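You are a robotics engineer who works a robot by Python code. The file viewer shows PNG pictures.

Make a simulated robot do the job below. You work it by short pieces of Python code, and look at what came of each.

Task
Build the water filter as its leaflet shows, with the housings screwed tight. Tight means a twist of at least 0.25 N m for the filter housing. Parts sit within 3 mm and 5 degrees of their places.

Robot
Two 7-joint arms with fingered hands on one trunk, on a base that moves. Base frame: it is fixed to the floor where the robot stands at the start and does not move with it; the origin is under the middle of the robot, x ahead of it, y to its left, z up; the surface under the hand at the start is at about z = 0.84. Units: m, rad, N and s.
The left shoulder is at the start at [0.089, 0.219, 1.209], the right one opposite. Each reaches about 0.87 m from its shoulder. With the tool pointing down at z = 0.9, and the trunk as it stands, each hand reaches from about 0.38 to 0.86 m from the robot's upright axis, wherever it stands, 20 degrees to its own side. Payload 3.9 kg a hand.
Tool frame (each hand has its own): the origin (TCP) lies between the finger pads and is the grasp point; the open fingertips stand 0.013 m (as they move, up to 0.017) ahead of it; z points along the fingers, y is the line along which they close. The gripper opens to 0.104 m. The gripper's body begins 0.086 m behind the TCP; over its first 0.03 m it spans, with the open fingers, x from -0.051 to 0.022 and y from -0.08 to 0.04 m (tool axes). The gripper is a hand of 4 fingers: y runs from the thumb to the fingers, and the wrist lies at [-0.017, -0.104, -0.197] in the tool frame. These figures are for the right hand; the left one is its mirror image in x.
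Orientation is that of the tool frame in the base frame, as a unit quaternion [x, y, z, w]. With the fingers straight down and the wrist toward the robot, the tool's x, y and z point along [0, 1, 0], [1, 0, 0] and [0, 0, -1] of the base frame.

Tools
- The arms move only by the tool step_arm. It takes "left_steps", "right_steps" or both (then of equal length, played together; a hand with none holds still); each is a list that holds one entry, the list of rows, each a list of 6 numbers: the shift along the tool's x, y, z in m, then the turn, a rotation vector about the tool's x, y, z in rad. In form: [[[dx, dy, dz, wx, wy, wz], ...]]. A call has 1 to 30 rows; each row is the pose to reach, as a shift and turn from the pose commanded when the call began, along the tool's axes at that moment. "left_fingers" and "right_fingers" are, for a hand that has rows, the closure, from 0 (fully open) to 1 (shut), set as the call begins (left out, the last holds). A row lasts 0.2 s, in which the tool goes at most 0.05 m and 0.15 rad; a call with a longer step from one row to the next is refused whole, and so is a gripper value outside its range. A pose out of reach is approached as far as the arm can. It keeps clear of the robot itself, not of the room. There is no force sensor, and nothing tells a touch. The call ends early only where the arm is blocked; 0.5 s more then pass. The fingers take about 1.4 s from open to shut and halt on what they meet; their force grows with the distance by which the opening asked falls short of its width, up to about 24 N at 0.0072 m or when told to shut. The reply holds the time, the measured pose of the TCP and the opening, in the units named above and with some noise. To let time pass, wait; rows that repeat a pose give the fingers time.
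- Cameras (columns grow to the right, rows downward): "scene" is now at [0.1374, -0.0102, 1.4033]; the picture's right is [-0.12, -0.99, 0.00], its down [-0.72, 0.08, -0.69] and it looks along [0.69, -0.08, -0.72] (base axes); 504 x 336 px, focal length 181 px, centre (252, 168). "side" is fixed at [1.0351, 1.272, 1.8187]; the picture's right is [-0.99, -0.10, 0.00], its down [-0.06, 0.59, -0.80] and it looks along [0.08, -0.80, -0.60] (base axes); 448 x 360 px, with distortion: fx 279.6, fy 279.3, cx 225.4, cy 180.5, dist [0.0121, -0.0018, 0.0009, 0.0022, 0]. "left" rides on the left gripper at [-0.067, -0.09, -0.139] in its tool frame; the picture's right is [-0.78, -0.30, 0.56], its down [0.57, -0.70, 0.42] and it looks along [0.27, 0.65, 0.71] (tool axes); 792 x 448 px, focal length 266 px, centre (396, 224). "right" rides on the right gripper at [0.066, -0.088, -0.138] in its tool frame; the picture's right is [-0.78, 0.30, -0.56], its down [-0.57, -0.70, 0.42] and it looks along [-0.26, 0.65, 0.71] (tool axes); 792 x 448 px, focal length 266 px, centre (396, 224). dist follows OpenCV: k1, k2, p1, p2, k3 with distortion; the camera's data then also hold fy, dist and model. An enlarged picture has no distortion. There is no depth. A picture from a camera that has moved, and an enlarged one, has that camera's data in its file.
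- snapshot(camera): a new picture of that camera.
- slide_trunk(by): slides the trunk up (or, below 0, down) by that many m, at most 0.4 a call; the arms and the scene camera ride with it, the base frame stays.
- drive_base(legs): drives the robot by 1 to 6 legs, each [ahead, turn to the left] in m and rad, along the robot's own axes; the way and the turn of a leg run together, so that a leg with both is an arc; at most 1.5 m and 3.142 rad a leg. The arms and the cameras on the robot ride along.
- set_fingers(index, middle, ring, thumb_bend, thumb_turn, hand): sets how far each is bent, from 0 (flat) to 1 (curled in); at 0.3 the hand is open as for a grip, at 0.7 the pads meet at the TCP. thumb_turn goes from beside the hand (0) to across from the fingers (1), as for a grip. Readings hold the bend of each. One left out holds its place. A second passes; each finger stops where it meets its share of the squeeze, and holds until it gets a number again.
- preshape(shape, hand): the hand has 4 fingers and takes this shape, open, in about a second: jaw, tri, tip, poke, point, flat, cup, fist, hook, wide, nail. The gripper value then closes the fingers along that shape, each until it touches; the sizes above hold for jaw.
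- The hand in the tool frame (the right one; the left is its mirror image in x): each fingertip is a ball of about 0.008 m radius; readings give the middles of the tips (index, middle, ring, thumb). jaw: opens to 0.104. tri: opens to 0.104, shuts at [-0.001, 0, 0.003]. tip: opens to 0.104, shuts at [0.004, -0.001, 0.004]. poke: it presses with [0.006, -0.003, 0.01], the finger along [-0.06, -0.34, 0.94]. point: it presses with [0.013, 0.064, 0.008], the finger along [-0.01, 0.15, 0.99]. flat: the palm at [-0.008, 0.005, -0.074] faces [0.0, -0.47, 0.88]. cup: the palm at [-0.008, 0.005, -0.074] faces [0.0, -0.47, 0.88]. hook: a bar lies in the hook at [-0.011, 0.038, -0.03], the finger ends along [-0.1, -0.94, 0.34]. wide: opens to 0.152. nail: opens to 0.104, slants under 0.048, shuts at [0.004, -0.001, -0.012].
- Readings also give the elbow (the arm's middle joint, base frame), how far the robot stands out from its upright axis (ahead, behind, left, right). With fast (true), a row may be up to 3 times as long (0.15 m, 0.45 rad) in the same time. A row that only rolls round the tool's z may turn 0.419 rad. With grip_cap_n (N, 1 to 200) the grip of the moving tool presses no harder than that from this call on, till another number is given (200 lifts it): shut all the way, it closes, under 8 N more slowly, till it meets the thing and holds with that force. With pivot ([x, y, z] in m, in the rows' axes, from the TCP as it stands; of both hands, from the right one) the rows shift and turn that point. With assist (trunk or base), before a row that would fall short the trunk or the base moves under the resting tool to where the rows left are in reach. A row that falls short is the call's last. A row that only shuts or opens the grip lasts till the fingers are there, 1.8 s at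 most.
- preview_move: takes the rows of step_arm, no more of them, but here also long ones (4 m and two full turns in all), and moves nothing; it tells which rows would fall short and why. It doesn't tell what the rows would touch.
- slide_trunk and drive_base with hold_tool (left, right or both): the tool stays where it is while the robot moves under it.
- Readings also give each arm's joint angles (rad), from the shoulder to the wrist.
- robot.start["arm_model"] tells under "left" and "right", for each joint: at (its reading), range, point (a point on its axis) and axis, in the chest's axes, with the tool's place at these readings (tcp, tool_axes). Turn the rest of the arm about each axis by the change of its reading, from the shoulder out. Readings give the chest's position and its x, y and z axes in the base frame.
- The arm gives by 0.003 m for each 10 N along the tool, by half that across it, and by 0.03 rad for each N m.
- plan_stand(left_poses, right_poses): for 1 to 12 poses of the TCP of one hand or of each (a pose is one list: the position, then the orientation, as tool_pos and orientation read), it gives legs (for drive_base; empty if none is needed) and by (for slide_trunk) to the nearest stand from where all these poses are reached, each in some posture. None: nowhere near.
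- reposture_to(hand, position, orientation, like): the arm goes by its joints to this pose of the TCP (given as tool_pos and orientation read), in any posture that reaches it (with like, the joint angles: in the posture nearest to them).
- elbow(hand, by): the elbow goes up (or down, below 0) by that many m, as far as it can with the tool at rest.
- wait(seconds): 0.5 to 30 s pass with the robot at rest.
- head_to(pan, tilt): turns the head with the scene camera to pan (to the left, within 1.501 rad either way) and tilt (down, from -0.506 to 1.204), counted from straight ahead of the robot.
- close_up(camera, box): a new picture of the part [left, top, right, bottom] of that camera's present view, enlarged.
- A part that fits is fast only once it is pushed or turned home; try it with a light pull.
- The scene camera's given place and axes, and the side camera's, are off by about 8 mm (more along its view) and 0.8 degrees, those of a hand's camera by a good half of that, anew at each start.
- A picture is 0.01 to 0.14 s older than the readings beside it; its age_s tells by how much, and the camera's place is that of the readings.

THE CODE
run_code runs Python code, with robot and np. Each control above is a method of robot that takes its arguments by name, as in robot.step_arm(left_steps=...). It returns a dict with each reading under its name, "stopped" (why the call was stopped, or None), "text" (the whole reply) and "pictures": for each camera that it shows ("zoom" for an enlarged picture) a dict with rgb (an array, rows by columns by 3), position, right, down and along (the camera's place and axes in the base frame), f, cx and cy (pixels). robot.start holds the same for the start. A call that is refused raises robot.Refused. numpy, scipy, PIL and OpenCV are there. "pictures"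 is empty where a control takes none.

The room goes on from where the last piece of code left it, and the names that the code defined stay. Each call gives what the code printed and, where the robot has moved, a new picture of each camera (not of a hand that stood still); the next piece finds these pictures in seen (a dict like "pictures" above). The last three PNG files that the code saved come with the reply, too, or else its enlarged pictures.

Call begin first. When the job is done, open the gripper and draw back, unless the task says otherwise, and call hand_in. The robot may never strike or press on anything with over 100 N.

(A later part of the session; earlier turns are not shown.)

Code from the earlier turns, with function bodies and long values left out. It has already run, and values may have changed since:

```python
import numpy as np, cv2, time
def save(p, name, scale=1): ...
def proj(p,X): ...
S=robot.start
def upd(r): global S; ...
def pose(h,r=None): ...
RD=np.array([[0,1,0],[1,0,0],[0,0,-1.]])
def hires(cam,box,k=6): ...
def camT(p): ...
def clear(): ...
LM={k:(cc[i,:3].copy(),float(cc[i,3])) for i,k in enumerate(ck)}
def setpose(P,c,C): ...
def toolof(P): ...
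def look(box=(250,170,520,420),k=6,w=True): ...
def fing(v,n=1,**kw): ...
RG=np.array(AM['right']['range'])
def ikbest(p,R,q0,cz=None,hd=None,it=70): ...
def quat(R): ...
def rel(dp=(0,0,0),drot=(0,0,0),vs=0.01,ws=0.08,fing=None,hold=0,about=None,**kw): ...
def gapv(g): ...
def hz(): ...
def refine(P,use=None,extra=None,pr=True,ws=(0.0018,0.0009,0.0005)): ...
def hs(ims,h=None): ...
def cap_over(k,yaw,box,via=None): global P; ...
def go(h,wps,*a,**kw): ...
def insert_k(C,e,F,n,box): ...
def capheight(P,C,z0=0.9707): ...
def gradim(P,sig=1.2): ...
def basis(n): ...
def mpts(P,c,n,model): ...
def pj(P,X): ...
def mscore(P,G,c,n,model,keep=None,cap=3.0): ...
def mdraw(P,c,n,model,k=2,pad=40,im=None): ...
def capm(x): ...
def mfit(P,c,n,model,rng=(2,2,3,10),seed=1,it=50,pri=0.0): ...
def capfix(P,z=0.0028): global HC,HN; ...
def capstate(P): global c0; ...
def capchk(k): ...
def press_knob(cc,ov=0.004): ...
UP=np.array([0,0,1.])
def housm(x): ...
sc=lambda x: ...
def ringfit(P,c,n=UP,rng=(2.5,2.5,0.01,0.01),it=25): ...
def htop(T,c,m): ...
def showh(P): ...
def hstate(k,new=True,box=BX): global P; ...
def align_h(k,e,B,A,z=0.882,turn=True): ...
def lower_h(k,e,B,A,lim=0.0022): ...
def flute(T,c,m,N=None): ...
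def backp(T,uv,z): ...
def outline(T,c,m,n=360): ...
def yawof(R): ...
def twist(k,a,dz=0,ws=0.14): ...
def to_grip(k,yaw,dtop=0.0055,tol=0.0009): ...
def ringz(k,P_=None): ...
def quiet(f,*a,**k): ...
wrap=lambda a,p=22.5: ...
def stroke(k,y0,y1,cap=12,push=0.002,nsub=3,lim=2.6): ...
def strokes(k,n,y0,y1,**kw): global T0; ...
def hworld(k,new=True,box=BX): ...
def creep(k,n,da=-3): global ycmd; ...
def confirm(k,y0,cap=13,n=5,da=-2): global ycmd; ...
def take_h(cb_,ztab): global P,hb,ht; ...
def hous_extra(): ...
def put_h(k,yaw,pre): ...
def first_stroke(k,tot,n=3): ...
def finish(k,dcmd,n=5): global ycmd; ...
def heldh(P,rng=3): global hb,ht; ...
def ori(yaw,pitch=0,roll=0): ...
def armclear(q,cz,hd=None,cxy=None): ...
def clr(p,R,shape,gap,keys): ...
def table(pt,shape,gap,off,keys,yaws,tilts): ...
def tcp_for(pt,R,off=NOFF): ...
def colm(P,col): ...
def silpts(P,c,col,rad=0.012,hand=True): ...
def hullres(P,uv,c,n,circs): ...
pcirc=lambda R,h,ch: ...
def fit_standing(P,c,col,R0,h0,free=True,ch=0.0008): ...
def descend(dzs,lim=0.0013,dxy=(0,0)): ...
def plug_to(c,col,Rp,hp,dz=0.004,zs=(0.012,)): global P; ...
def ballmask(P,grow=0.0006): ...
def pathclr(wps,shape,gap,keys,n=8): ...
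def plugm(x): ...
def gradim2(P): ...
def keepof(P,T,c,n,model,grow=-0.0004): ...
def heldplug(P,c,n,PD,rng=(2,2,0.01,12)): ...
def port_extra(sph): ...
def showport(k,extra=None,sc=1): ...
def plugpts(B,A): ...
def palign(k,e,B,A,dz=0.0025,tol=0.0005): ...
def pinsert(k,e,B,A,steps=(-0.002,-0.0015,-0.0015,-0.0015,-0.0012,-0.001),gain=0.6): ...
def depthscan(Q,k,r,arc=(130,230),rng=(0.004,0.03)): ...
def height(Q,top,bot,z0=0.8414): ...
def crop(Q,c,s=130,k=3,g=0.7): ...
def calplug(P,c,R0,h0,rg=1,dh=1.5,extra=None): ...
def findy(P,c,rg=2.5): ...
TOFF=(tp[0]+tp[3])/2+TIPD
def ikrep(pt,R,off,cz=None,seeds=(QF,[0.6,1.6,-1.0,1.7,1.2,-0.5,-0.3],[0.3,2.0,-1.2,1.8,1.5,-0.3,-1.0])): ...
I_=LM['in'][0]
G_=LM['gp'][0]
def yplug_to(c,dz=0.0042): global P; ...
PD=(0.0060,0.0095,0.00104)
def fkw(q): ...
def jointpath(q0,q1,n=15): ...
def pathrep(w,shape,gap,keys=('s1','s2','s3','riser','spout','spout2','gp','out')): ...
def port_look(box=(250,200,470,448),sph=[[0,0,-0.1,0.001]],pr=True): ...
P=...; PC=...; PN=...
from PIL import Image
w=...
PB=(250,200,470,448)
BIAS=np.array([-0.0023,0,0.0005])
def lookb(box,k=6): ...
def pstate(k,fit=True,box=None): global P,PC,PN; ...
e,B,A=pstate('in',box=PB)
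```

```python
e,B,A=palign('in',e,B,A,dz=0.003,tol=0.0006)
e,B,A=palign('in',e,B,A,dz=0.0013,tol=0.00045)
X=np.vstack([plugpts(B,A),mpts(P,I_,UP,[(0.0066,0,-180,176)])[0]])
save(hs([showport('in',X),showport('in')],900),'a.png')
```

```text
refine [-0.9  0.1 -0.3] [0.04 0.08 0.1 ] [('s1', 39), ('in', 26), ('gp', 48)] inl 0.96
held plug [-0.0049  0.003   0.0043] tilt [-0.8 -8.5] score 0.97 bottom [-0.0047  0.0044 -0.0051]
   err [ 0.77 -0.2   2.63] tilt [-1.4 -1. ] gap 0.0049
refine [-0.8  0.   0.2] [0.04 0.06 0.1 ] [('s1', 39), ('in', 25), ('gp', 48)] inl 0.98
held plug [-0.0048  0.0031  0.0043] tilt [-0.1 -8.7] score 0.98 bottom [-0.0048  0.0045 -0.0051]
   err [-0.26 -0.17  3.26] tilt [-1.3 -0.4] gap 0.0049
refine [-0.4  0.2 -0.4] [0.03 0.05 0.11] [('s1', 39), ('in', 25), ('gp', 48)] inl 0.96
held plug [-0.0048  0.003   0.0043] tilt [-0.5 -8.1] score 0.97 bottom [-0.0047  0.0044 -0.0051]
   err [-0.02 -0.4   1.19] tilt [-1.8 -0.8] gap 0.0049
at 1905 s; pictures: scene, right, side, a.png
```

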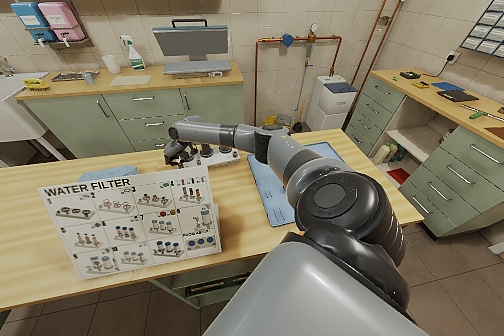

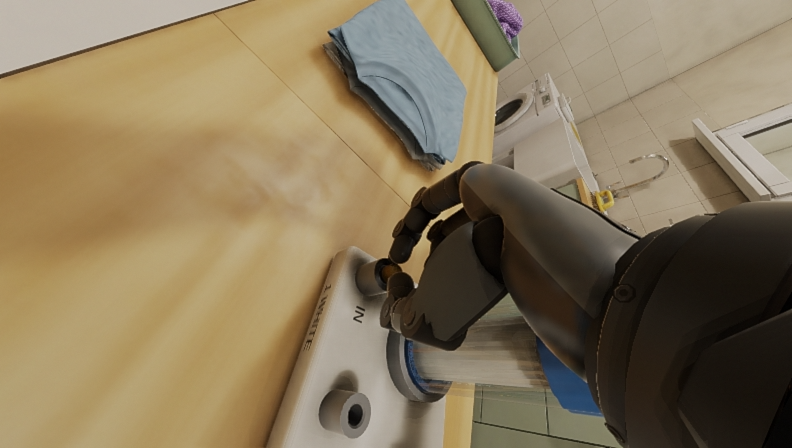

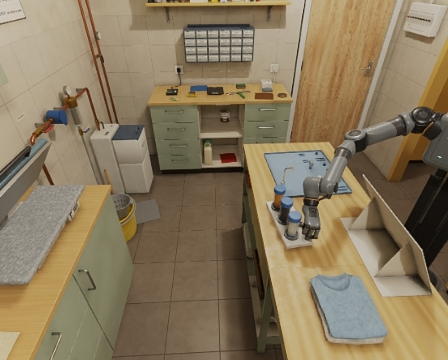

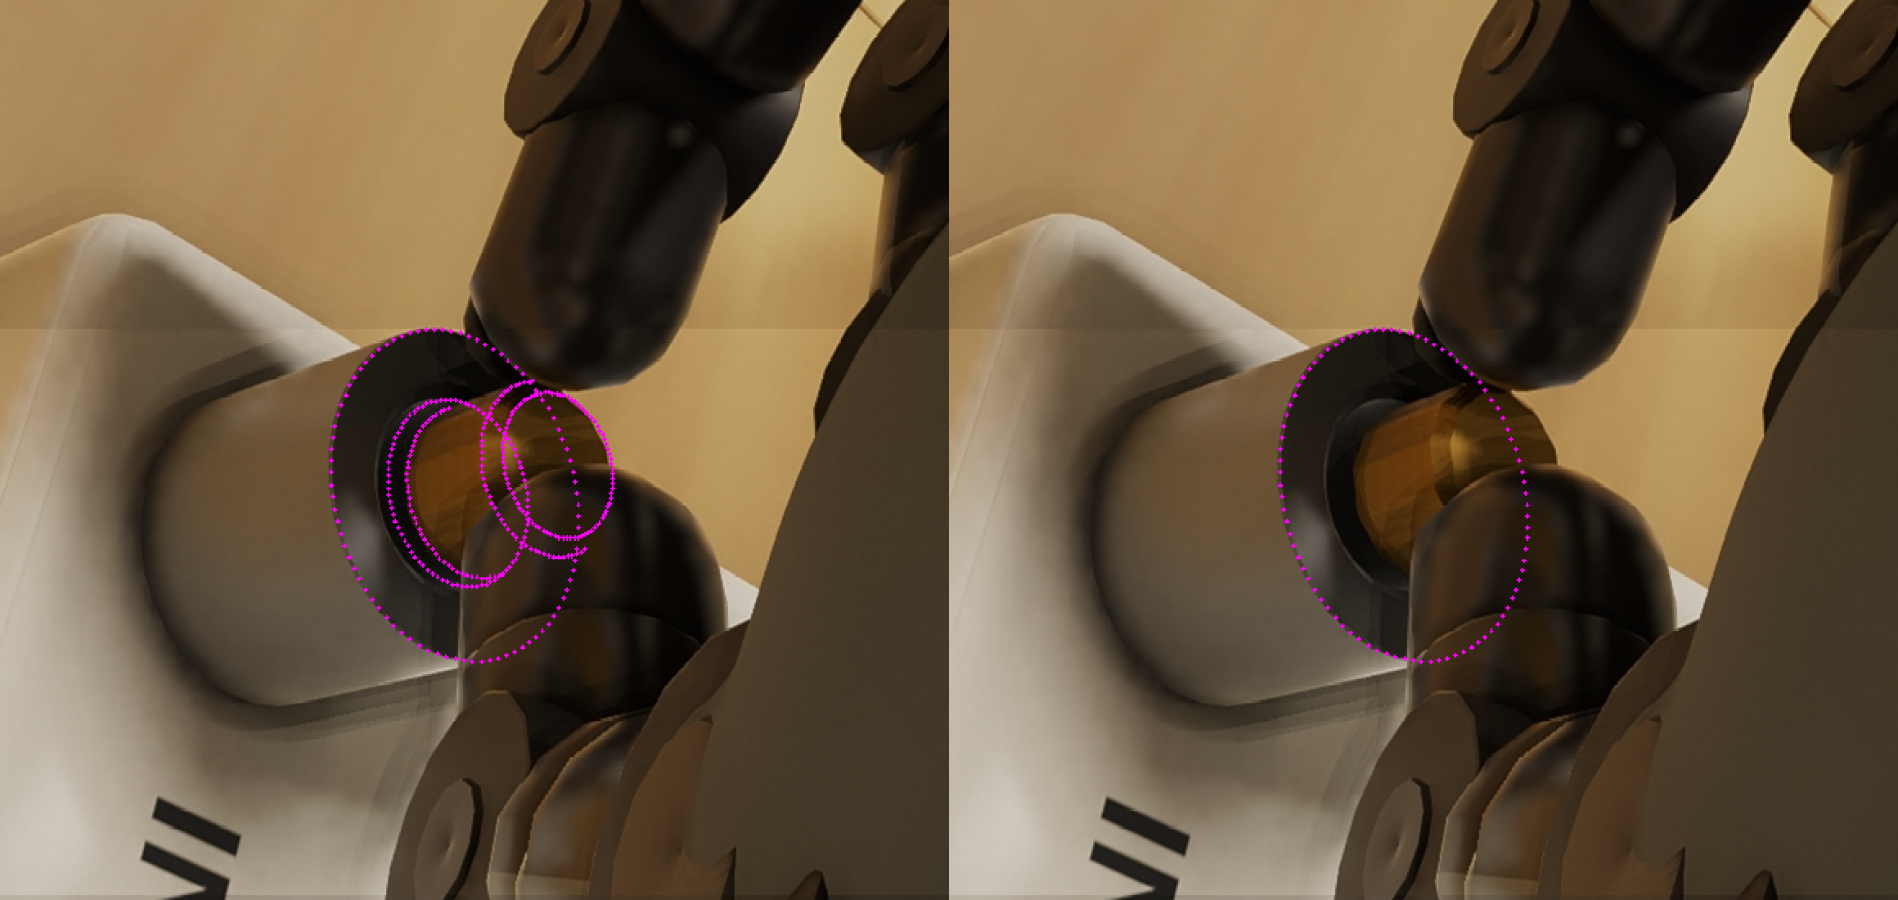

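```python
rel([0,0.0003,-0.0035],vs=0.002); print(hz()[0],S['right_finger_gap'])
fing(gapv(0.014),2); print(S['right_finger_gap'])
P=refine(lookb(PB),extra=port_extra([[0,0,-0.1,0.001]]))
save(showport('in'),'a.png',1.6)
```

```text
[0.7697 0.3853 0.8894] 0.0052
0.0131
refine [-0.6 -0.5 -0.1] [0.02 0.08 0.1 ] [('s1', 37), ('in', 29), ('gp', 48)] inl 0.95
at 1909 s; pictures: scene, right, side, a.png
```

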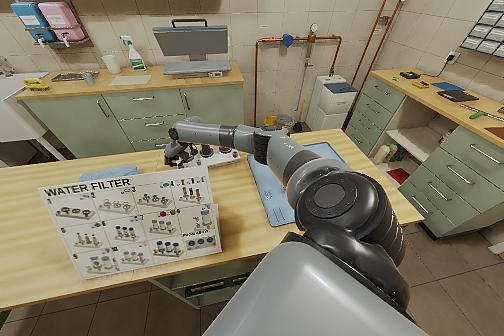

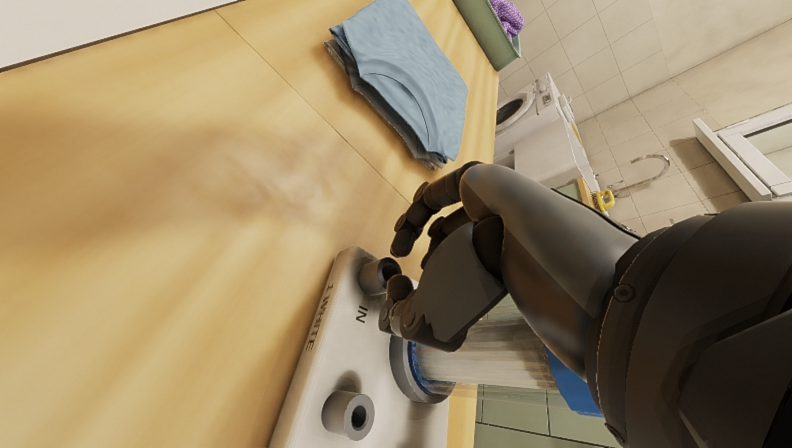

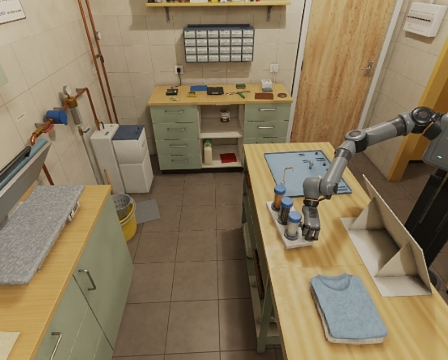

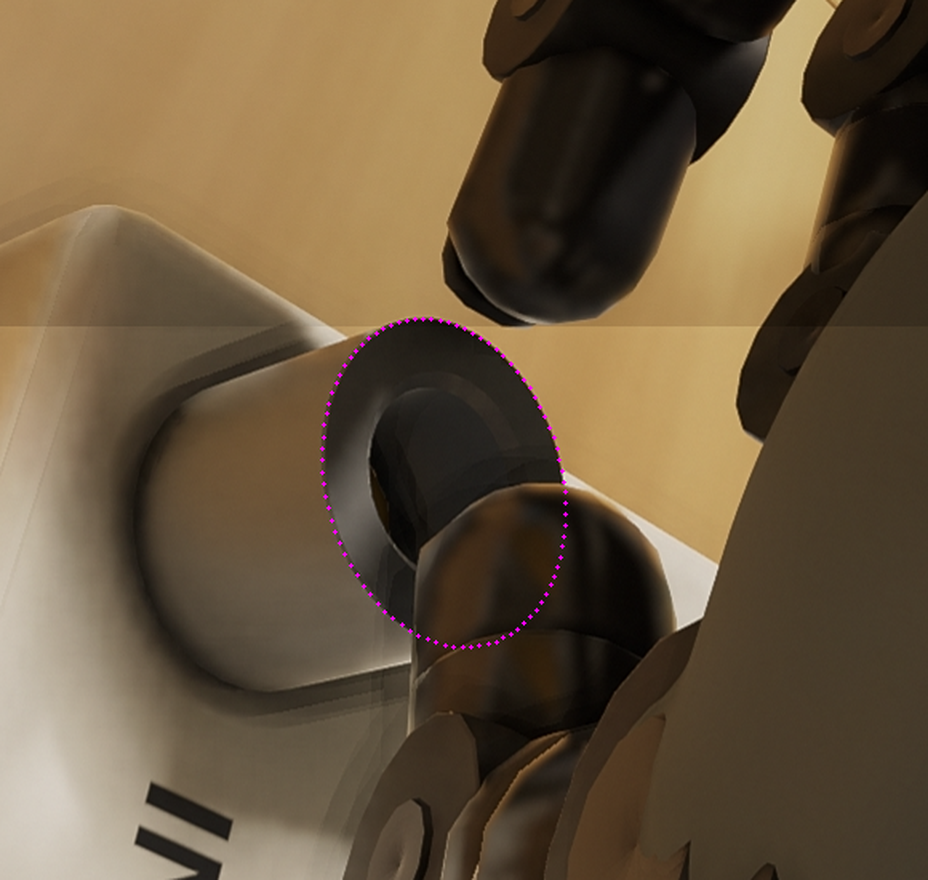

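```python
t,R=pose('right')
w=[(t+[-0.004,0,0.03],R),(t+[-0.004,0.01,0.08],R),(t+[0.01,0.045,0.115],ori(97,0,5))]
if pathrep(w,'nail',0.014):
    go('right',w,vs=0.02)
    Q=look((200,200,470,448),6); 
    print(pj(Q,np.array([I_,G_]))/6+[200,200]); 
    c,C=camT(Q); Q=setpose(Q,c+BIAS,C); P=refine(Q,extra=port_extra([[0,0,-0.1,0.001]]))
    print(P['position'])
    u=pj(P,I_[None])[0].astype(int); save(crop(P,u,110,4,0.55),'a.png')
```

```text
path ['0s1', '7s1', '21s1']
[0.766 0.385 0.919] [ 0.97  0.88 -0.97  1.12  1.55 -0.81 -0.69] m 1.09 leaf 0.130 hand 0.139
[0.766 0.395 0.969] [ 1.03  0.91 -0.96  1.17  1.55 -0.88 -0.63] m 1.13 leaf 0.142 hand 0.130
[0.78  0.43  1.004] [ 1.23  0.7  -0.92  0.73  1.66 -1.05 -0.81] m 0.69 leaf 0.145 hand 0.164
right at [0.7806 0.4287 1.0038] err mm [ 0.4 -1.1 -0.3] deg [ 0.16  0.07 -0.22] gap 0.0131 t 1910.9
[[275.334  335.7432]
 [223.7663 460.1446]]
refine [-0.8  0.4 -0.6] [-0.    0.01  0.05] [('s1', 63), ('in', 48)] inl 0.95
[0.7088 0.3237 1.1401]
at 1911 s; pictures: scene, right, side, a.png
```

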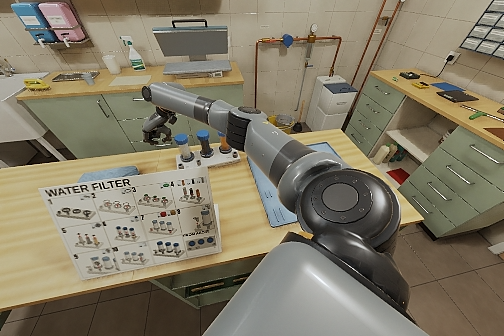

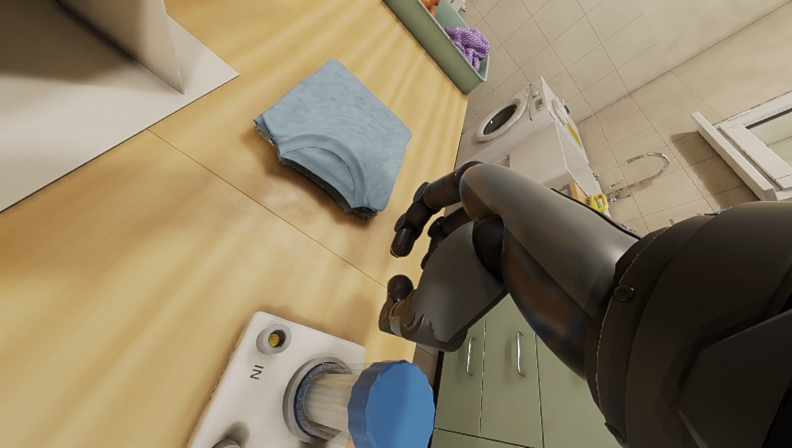

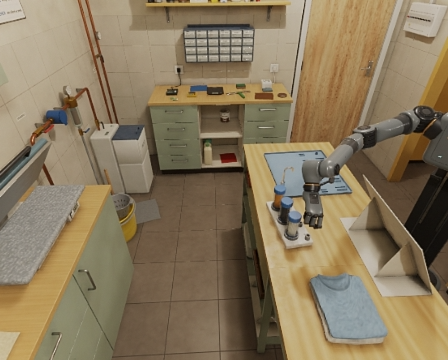

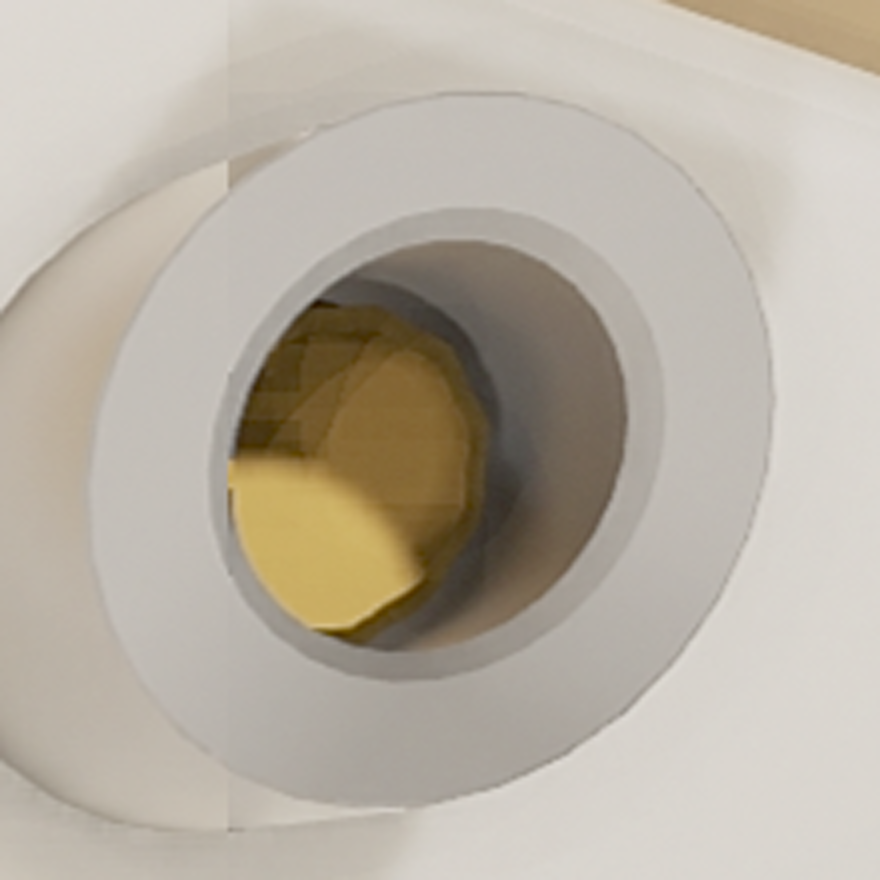

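```python
print(depthscan(P,'in',0.006), depthscan(P,'in',0.005))
L=hires('scene',[30,165,230,290],6)
save(L,'a.png',1.5)
print(clear())
```

```text
[(np.float64(14.6), 0.92), (np.float64(13.0), 0.89), (np.float64(16.8), 0.88), (np.float64(16.2), 0.87)]
[(np.float64(11.0), 0.92), (np.float64(13.6), 0.9), (np.float64(10.0), 0.89), (np.float64(4.2), 0.66)]
0.014599999999999981 0.010999999999999989
elbow [0.54  0.081 1.228] leaf 0.146 q [1.218, 0.7, -0.908, 0.735, 1.648, -1.045, -0.806]
at 1911 s; pictures: a.png
```

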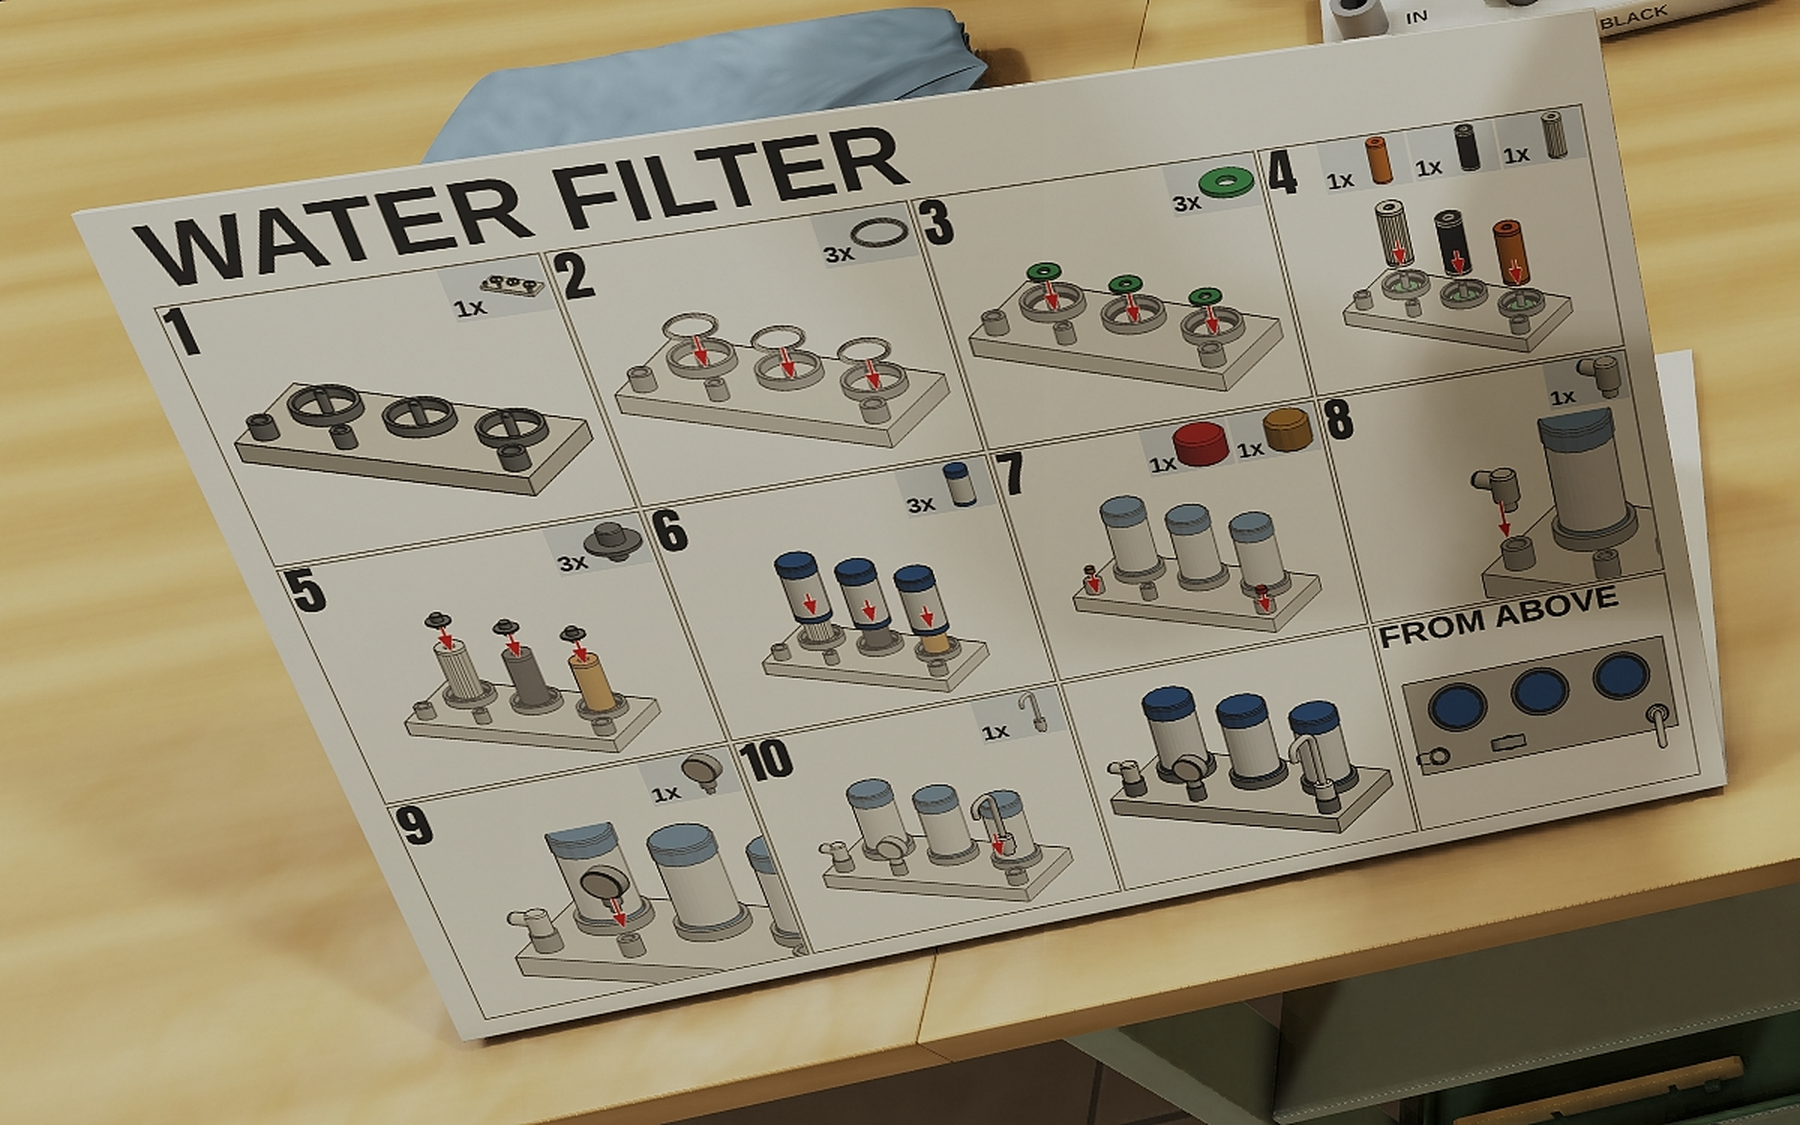

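```python
print(S['chest position'], TOFF, RG)
EL=np.array([0.640,-0.0936,0.867]); GA=np.array([0.6665,-0.225,0.883])
for nm,pt in (('elbow',EL),('gauge',GA)):
    for yaw,roll in ((101,10),(101,25),(80,10),(60,10),(45,10)):
        for cz in (None,S['chest position'][2]+0.08,S['chest position'][2]-0.08):
            print(nm,yaw,roll,cz,ikrep(pt,ori(yaw,0,roll),TOFF,cz=cz))
Image.fromarray(np.zeros((10,10,3),np.uint8)).save('x.png')
```

```text
[0.0574, 0.0576, 1.2625] [ 0.0042 -0.0026  0.006 ] [[-1.1519  2.9671]
 [-0.4014  2.5656]
 [-2.5656  2.5656]
 [ 0.0349  2.5133]
 [-2.8623  2.8623]
 [-2.0071  2.0071]
 [-3.002   3.002 ]]
elbow 101 10 None m0.10 j5 leaf 0.388/0.268 el [ 0.44 -0.26  1.34] q[ 1.6  2.1 -2.4  1.8  2.8 -0.6 -2. ]
elbow 101 10 1.3425 m0.44 j1 leaf 0.411/0.268 el [ 0.37 -0.31  1.26] q[-0.7  1.2  0.2  1.7  1.9 -0.8 -1.6]
elbow 101 10 1.1824999999999999 m0.22 j2 leaf 0.353/0.268 el [ 0.38 -0.29  1.28] q[ 1.4  2.3 -2.   2.   2.5 -0.8 -1.8]
elbow 101 25 None m0.43 j4 leaf 0.395/0.265 el [ 0.46 -0.23  1.38] q[ 0.1  2.1 -1.5  2.1  1.1  0.6 -0.5]
elbow 101 25 1.3425 m0.63 j4 leaf 0.409/0.265 el [ 0.47 -0.25  1.39] q[-0.3  1.8 -1.   1.9  1.1  0.5 -0.6]
elbow 101 25 1.1824999999999999 m0.22 j2 leaf 0.359/0.265 el [ 0.41 -0.23  1.36] q[ 0.3  2.3 -1.6  2.2  0.8  0.6 -0.2]
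elbow 80 10 None m0.43 j4 leaf 0.396/0.274 el [ 0.46 -0.23  1.39] q[ 0.1  2.1 -1.4  2.1  1.1  0.4 -0. ]
elbow 80 10 1.3425 m0.62 j4 leaf 0.397/0.274 el [ 0.47 -0.25  1.39] q[-0.3  1.8 -1.   1.9  1.2  0.3 -0.2]
elbow 80 10 1.1824999999999999 m0.15 j2 leaf 0.353/0.274 el [ 0.36 -0.29  1.3 ] q[ 1.2  2.4 -1.9  2.2  2.5 -0.5 -1.4]
elbow 60 10 None m0.43 j1 leaf 0.375/0.278 el [ 0.25 -0.28  1.08] q[-0.7  0.6  0.6  1.8 -1.8  1.   2.1]
elbow 60 10 1.3425 m0.50 j4 leaf 0.375/0.278 el [ 0.48 -0.23  1.41] q[ 0.6  1.9 -1.7  2.   2.1  0.3 -0.8]
elbow 60 10 1.1824999999999999 m0.16 j2 leaf 0.354/0.278 el [ 0.38 -0.26  1.35] q[ 0.8  2.4 -1.7  2.3  2.2 -0.  -0.8]
elbow 45 10 None m-0.07 j7 leaf 0.353/0.256 el [ 0.44 -0.25  1.38] q[ 0.7  2.1 -1.8  1.9 -1.5 -0.2  3.1]
elbow 45 10 1.3425 m0.24 j1 leaf 0.353/0.256 el [ 0.37 -0.32  1.31] q[-0.9  1.3 -0.1  1.8 -0.4 -0.2  1.5]
elbow 45 10 1.1824999999999999 m0.10 j2 leaf 0.353/0.256 el [ 0.35 -0.29  1.31] q[ 1.2  2.5 -2.2  2.2 -0.5  0.   1.9]
gauge 101 10 None m-0.05 j3 leaf 0.394/0.391 el [ 0.38 -0.3   1.28] q[ 2.   2.4 -2.6  1.5  2.4 -1.1 -2. ]
gauge 101 10 1.3425 m0.48 j1 leaf 0.449/0.391 el [ 0.35 -0.3   1.23] q[-0.7  1.   0.5  1.4  1.9 -1.2 -1.9]
gauge 101 10 1.1824999999999999 m0.17 j2 leaf 0.354/0.391 el [ 0.37 -0.3   1.26] q[ 1.6  2.4 -2.2  1.6  2.6 -1.1 -2. ]
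gauge 101 25 None m0.51 j2 leaf 0.396/0.389 el [ 0.46 -0.24  1.37] q[ 0.1  2.1 -1.6  1.7  0.9  0.9 -0.3]
gauge 101 25 1.3425 m0.76 j2 leaf 0.438/0.389 el [ 0.47 -0.25  1.38] q[-0.1  1.8 -1.4  1.5  0.9  0.9 -0.3]
gauge 101 25 1.1824999999999999 m0.01 j2 leaf 0.354/0.389 el [ 0.33 -0.31  1.26] q[ 1.5  2.6 -2.2  1.7  2.7 -0.9 -2.3]
gauge 80 10 None m0.07 j3 leaf 0.390/0.395 el [ 0.37 -0.3   1.31] q[ 1.8  2.4 -2.5  1.6  2.6 -0.8 -1.8]
gauge 80 10 1.3425 m0.73 j2 leaf 0.437/0.395 el [ 0.47 -0.25  1.39] q[-0.1  1.8 -1.4  1.5  0.9  0.8  0.1]
gauge 80 10 1.1824999999999999 m0.07 j2 leaf 0.353/0.395 el [ 0.34 -0.3   1.28] q[ 1.4  2.5 -2.1  1.8  2.6 -0.8 -1.7]
gauge 60 10 None m0.42 j2 leaf 0.395/0.403 el [ 0.45 -0.23  1.39] q[ 0.2  2.1 -1.6  1.9  1.2  0.6  0.1]
gauge 60 10 1.3425 m0.67 j2 leaf 0.433/0.403 el [ 0.47 -0.24  1.41] q[ 0.1  1.9 -1.6  1.8  1.4  0.6 -0. ]
gauge 60 10 1.1824999999999999 m0.19 j2 leaf 0.362/0.403 el [ 0.41 -0.22  1.37] q[ 0.2  2.4 -1.6  2.   1.   0.7  0.4]
gauge 45 10 None m0.37 j2 leaf 0.389/0.390 el [ 0.43 -0.25  1.4 ] q[ 0.5  2.2 -1.9  2.   1.6  0.4 -0.1]
gauge 45 10 1.3425 m0.64 j2 leaf 0.434/0.390 el [ 0.47 -0.24  1.42] q[ 0.1  1.9 -1.5  1.9  1.8  0.5 -0.2]
gauge 45 10 1.1824999999999999 m0.14 j2 leaf 0.359/0.390 el [ 0.39 -0.23  1.37] q[ 0.3  2.4 -1.7  2.1  1.3  0.4  0.3]
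at 1911 s; pictures: x.png
```

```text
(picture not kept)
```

```python
print(pose('left')[0])
w=[(np.array([0.745,0.36,1.02]),ori(97,0,10)),(np.array([0.735,0.16,1.0]),ori(90,0,15)),(np.array([0.70,0.06,0.97]),ori(90,0,18))]
if pathrep(w,'nail',0.014):
    go('right',w,vs=0.03); print(clear())
    upd(robot.slide_trunk(by=0.08)); print(hz()[0],clear(),S['chest position'])
Image.fromarray(np.zeros((10,10,3),np.uint8)).save('x.png')
```

```text
[0.1568 0.7306 1.4277]
path ['31s1', '65s1', '99s2']
[0.745 0.36  1.02 ] [ 0.98  1.12 -0.91  1.47  1.55 -0.92 -0.49] m 1.05 leaf 0.159 hand 0.111
[0.735 0.16  1.   ] [ 0.51  1.78 -0.82  1.99  1.69 -0.5  -0.48] m 0.52 leaf 0.200 hand 0.135
[0.7  0.06 0.97] [ 0.44  2.09 -1.    2.16  2.14 -0.2  -0.94] m 0.35 leaf 0.240 hand 0.163
right at [0.699  0.0592 0.971 ] err mm [-1.  -0.8  1. ] deg [ 0.08 -0.19  0.24] gap 0.0131 t 1914.6
elbow [ 0.454 -0.23   1.389] leaf 0.278 q [0.513, 2.096, -1.072, 2.166, 2.136, -0.206, -0.949]
[0.6984 0.0601 1.0518] elbow [ 0.455 -0.229  1.468] leaf 0.304 q [0.508, 2.094, -1.063, 2.164, 2.133, -0.211, -0.941] [0.0566, 0.0575, 1.3412]
at 1917 s; pictures: scene, right, left, side, x.png
```

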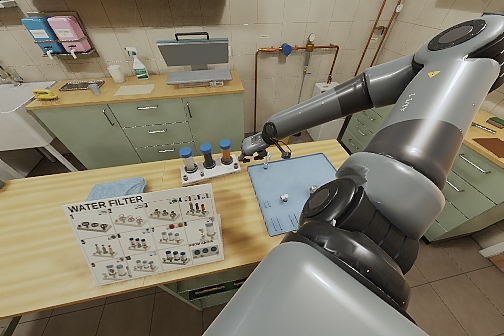

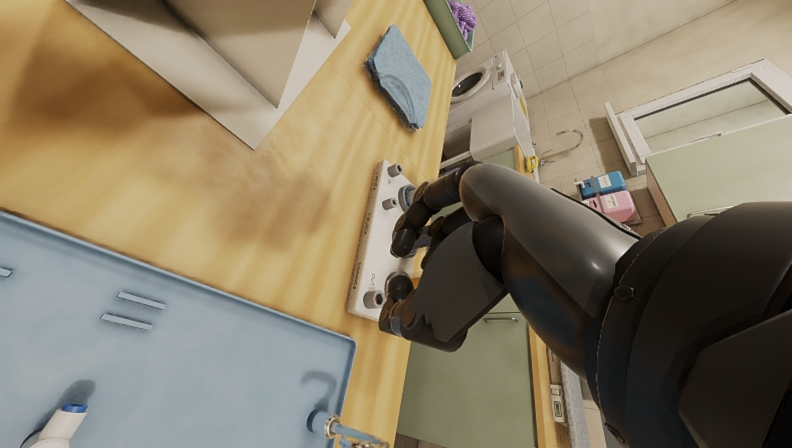

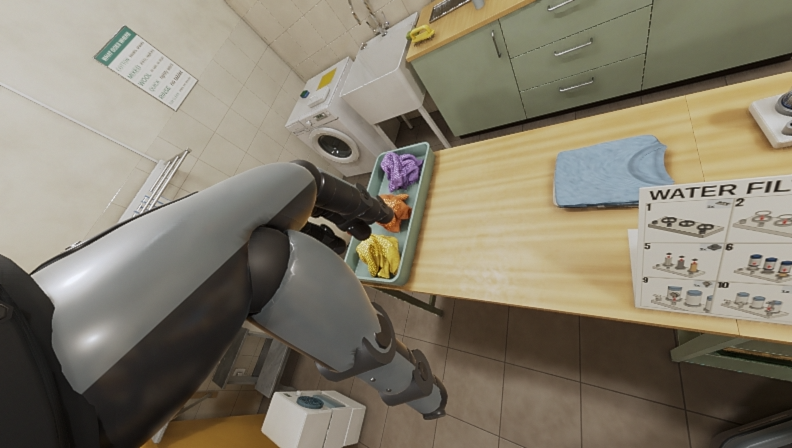

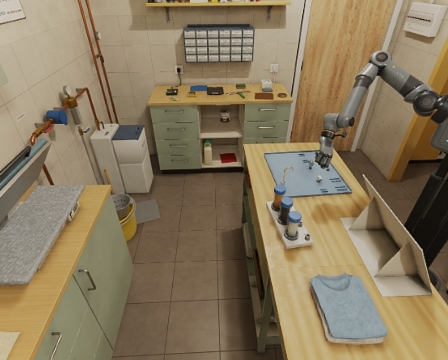

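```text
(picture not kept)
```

```python
upd(robot.preshape(shape='tip',hand='right'))
RE=ori(101,0,22)
pt=np.array([0.665,-0.075,0.95])
r=ikbest(pt,RE,[-0.3,1.8,-1.0,1.9,1.1,0.5,-0.6],it=40); print(r)
print(jointpath(S['right_joint angles'],r[0]))
Image.fromarray(np.zeros((10,10,3),np.uint8)).save('x.png')
```

```text
(array([-0.0215,  2.0435, -1.2315,  1.9772,  0.9156,  0.5304, -0.234 ]), np.float64(0.5221768638879181), 2, array([ 0.4654, -0.2299,  1.4478]))
leaf 0.15 minz 0.948 x 0.67..0.74 y -0.07..0.06
at 1918 s; pictures: scene, right, side, x.png
```

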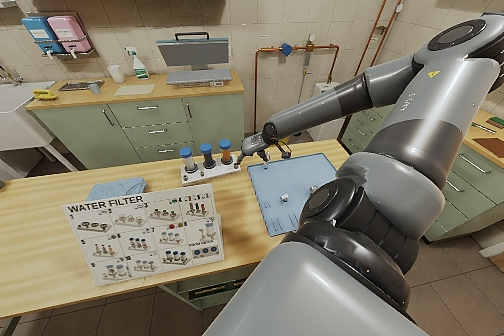

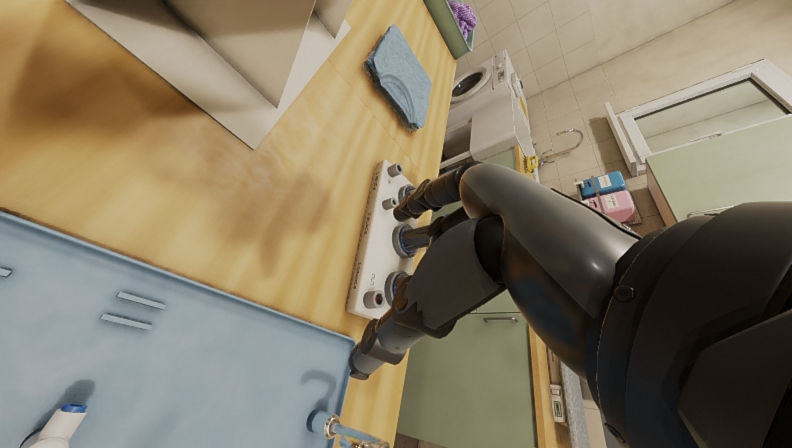

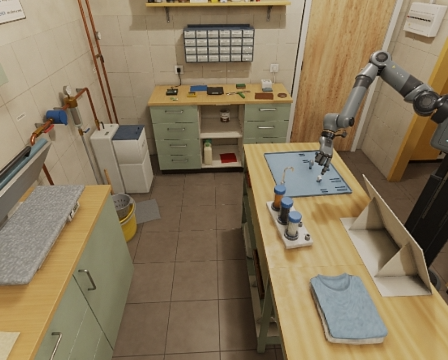

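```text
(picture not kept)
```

```python
pt=np.array([0.655,-0.075,1.0]); r=ikbest(pt,RE,[-0.3,1.8,-1.0,1.9,1.1,0.5,-0.6],it=40); print(r, jointpath(S['right_joint angles'],r[0]))
rr=upd(robot.reposture_to(hand='right',position=[float(x) for x in pt],orientation=quat(RE),like=[float(x) for x in r[0]])); print(rr['stopped'],hz()[0],clear())
w=[(np.array([0.655,-0.085,0.93]),RE)]
if pathrep(w,'tip',0.06): go('right',w,vs=0.025,fing=gapv(0.066)); print(clear())
E1=look((200,170,470,448),6); save(E1,'a.png')
```

```text
(array([ 0.1969,  2.2075, -1.4356,  2.0958,  0.8237,  0.5538, -0.1382]), np.float64(0.3581049180142424), 2, array([ 0.4402, -0.2267,  1.4894])) leaf 0.15 minz 0.998 x 0.65..0.74 y -0.07..0.06
None [ 0.6553 -0.0752  1.0007] elbow [ 0.441 -0.223  1.491] leaf 0.403 q [0.154, 2.21, -1.398, 2.098, 0.857, 0.562, -0.161]
path ['125spout']
[ 0.655 -0.085  0.93 ] [ 0.15  1.99 -1.44  1.96  0.92  0.53 -0.3 ] m 0.56 leaf 0.404 hand 0.257
right at [ 0.6541 -0.0847  0.9292] err mm [-0.9  0.3 -0.8] deg [-0.23 -0.03  0.41] gap 0.0741 t 1921.8
elbow [ 0.467 -0.235  1.433] leaf 0.403 q [0.147, 1.991, -1.431, 1.962, 0.922, 0.524, -0.3]
at 1922 s; pictures: scene, right, side, a.png
```

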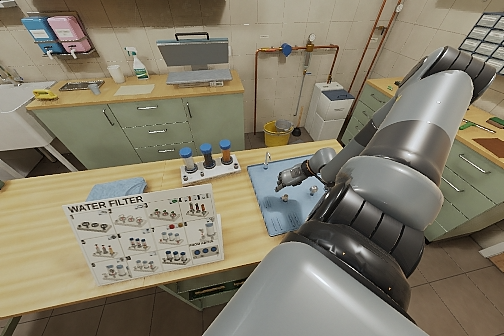

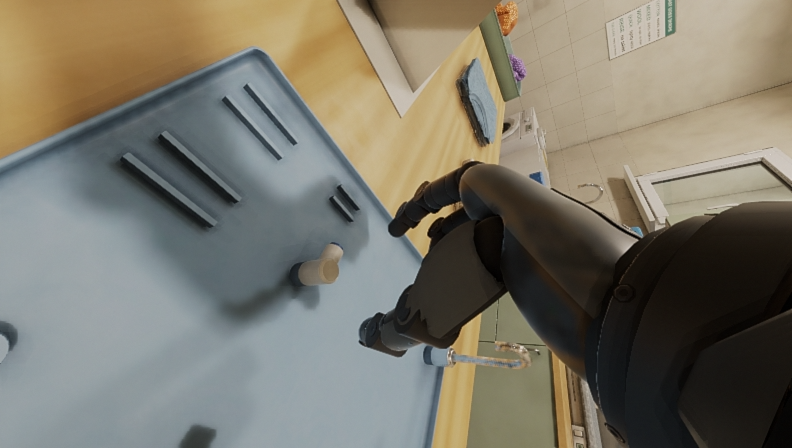

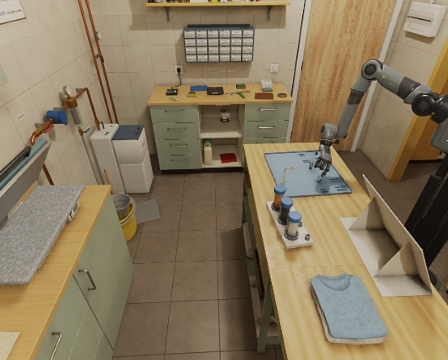

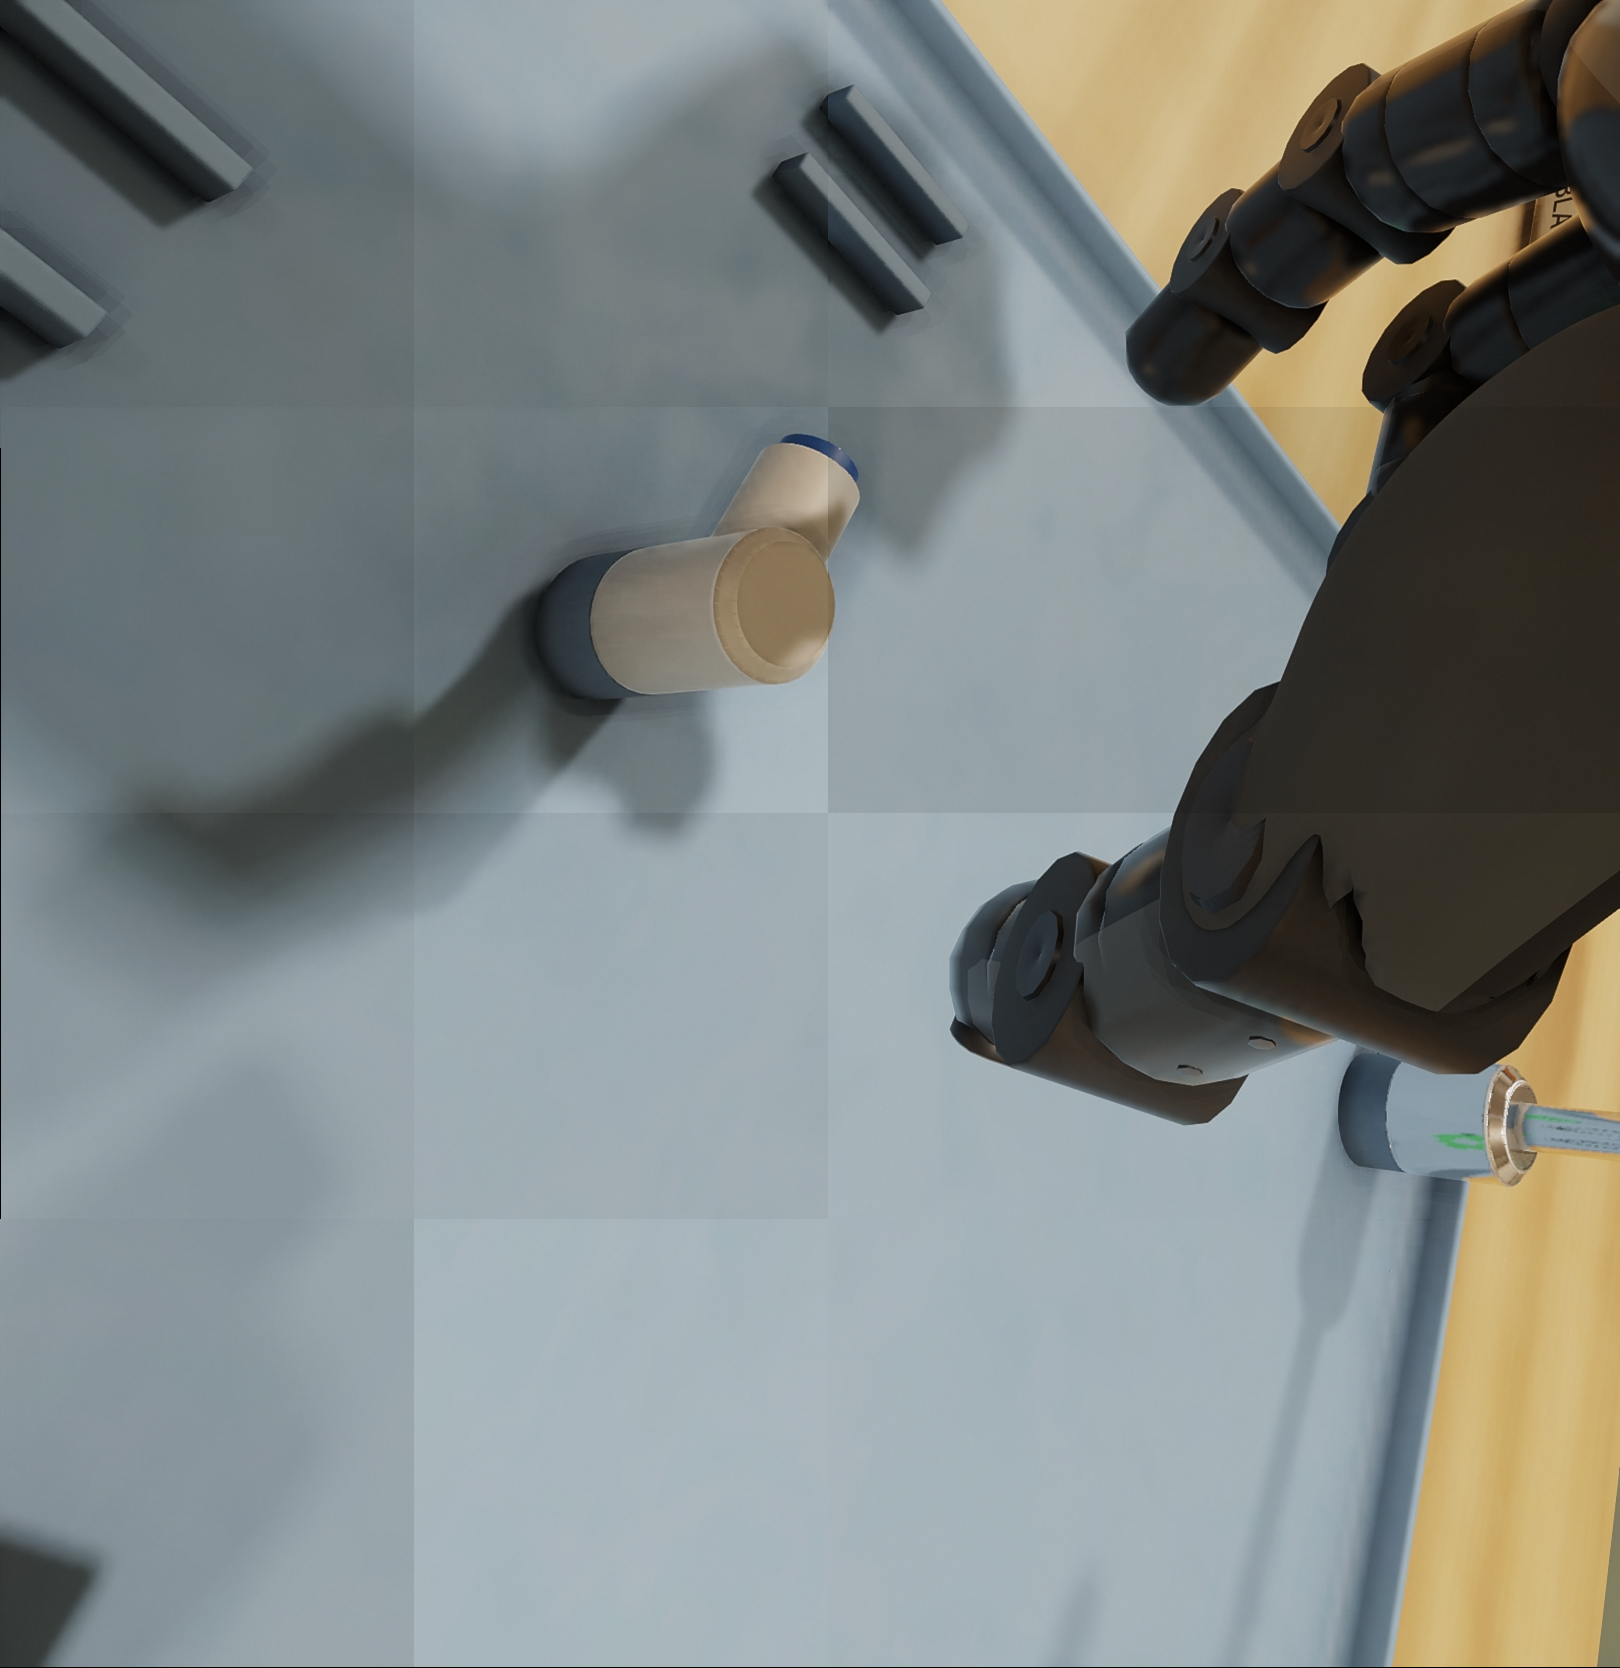

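```python
go('right',[(np.array([0.655,-0.025,0.91]),RE)],vs=0.02); print(clear())
s=robot.snapshot(camera='right')['pictures']['right']; u=proj(s,[0.640,-0.088,0.864])[0]; print(u)
E2=look((int(u[0]-62),int(min(u[1]-70,448-140)),int(u[0]+62),int(min(u[1]+70,448))),6); save(E2,'a.png',1.3)
```

```text
right at [ 0.6565 -0.0235  0.9097] err mm [ 1.5  1.5 -0.3] deg [ 0.24 -0.21 -0.09] gap 0.0696 t 1923.6
elbow [ 0.478 -0.234  1.406] leaf 0.346 q [0.211, 1.888, -1.365, 1.997, 1.059, 0.347, -0.408]
[266.6862 342.964 ]
at 1924 s; pictures: scene, right, side, a.png
```

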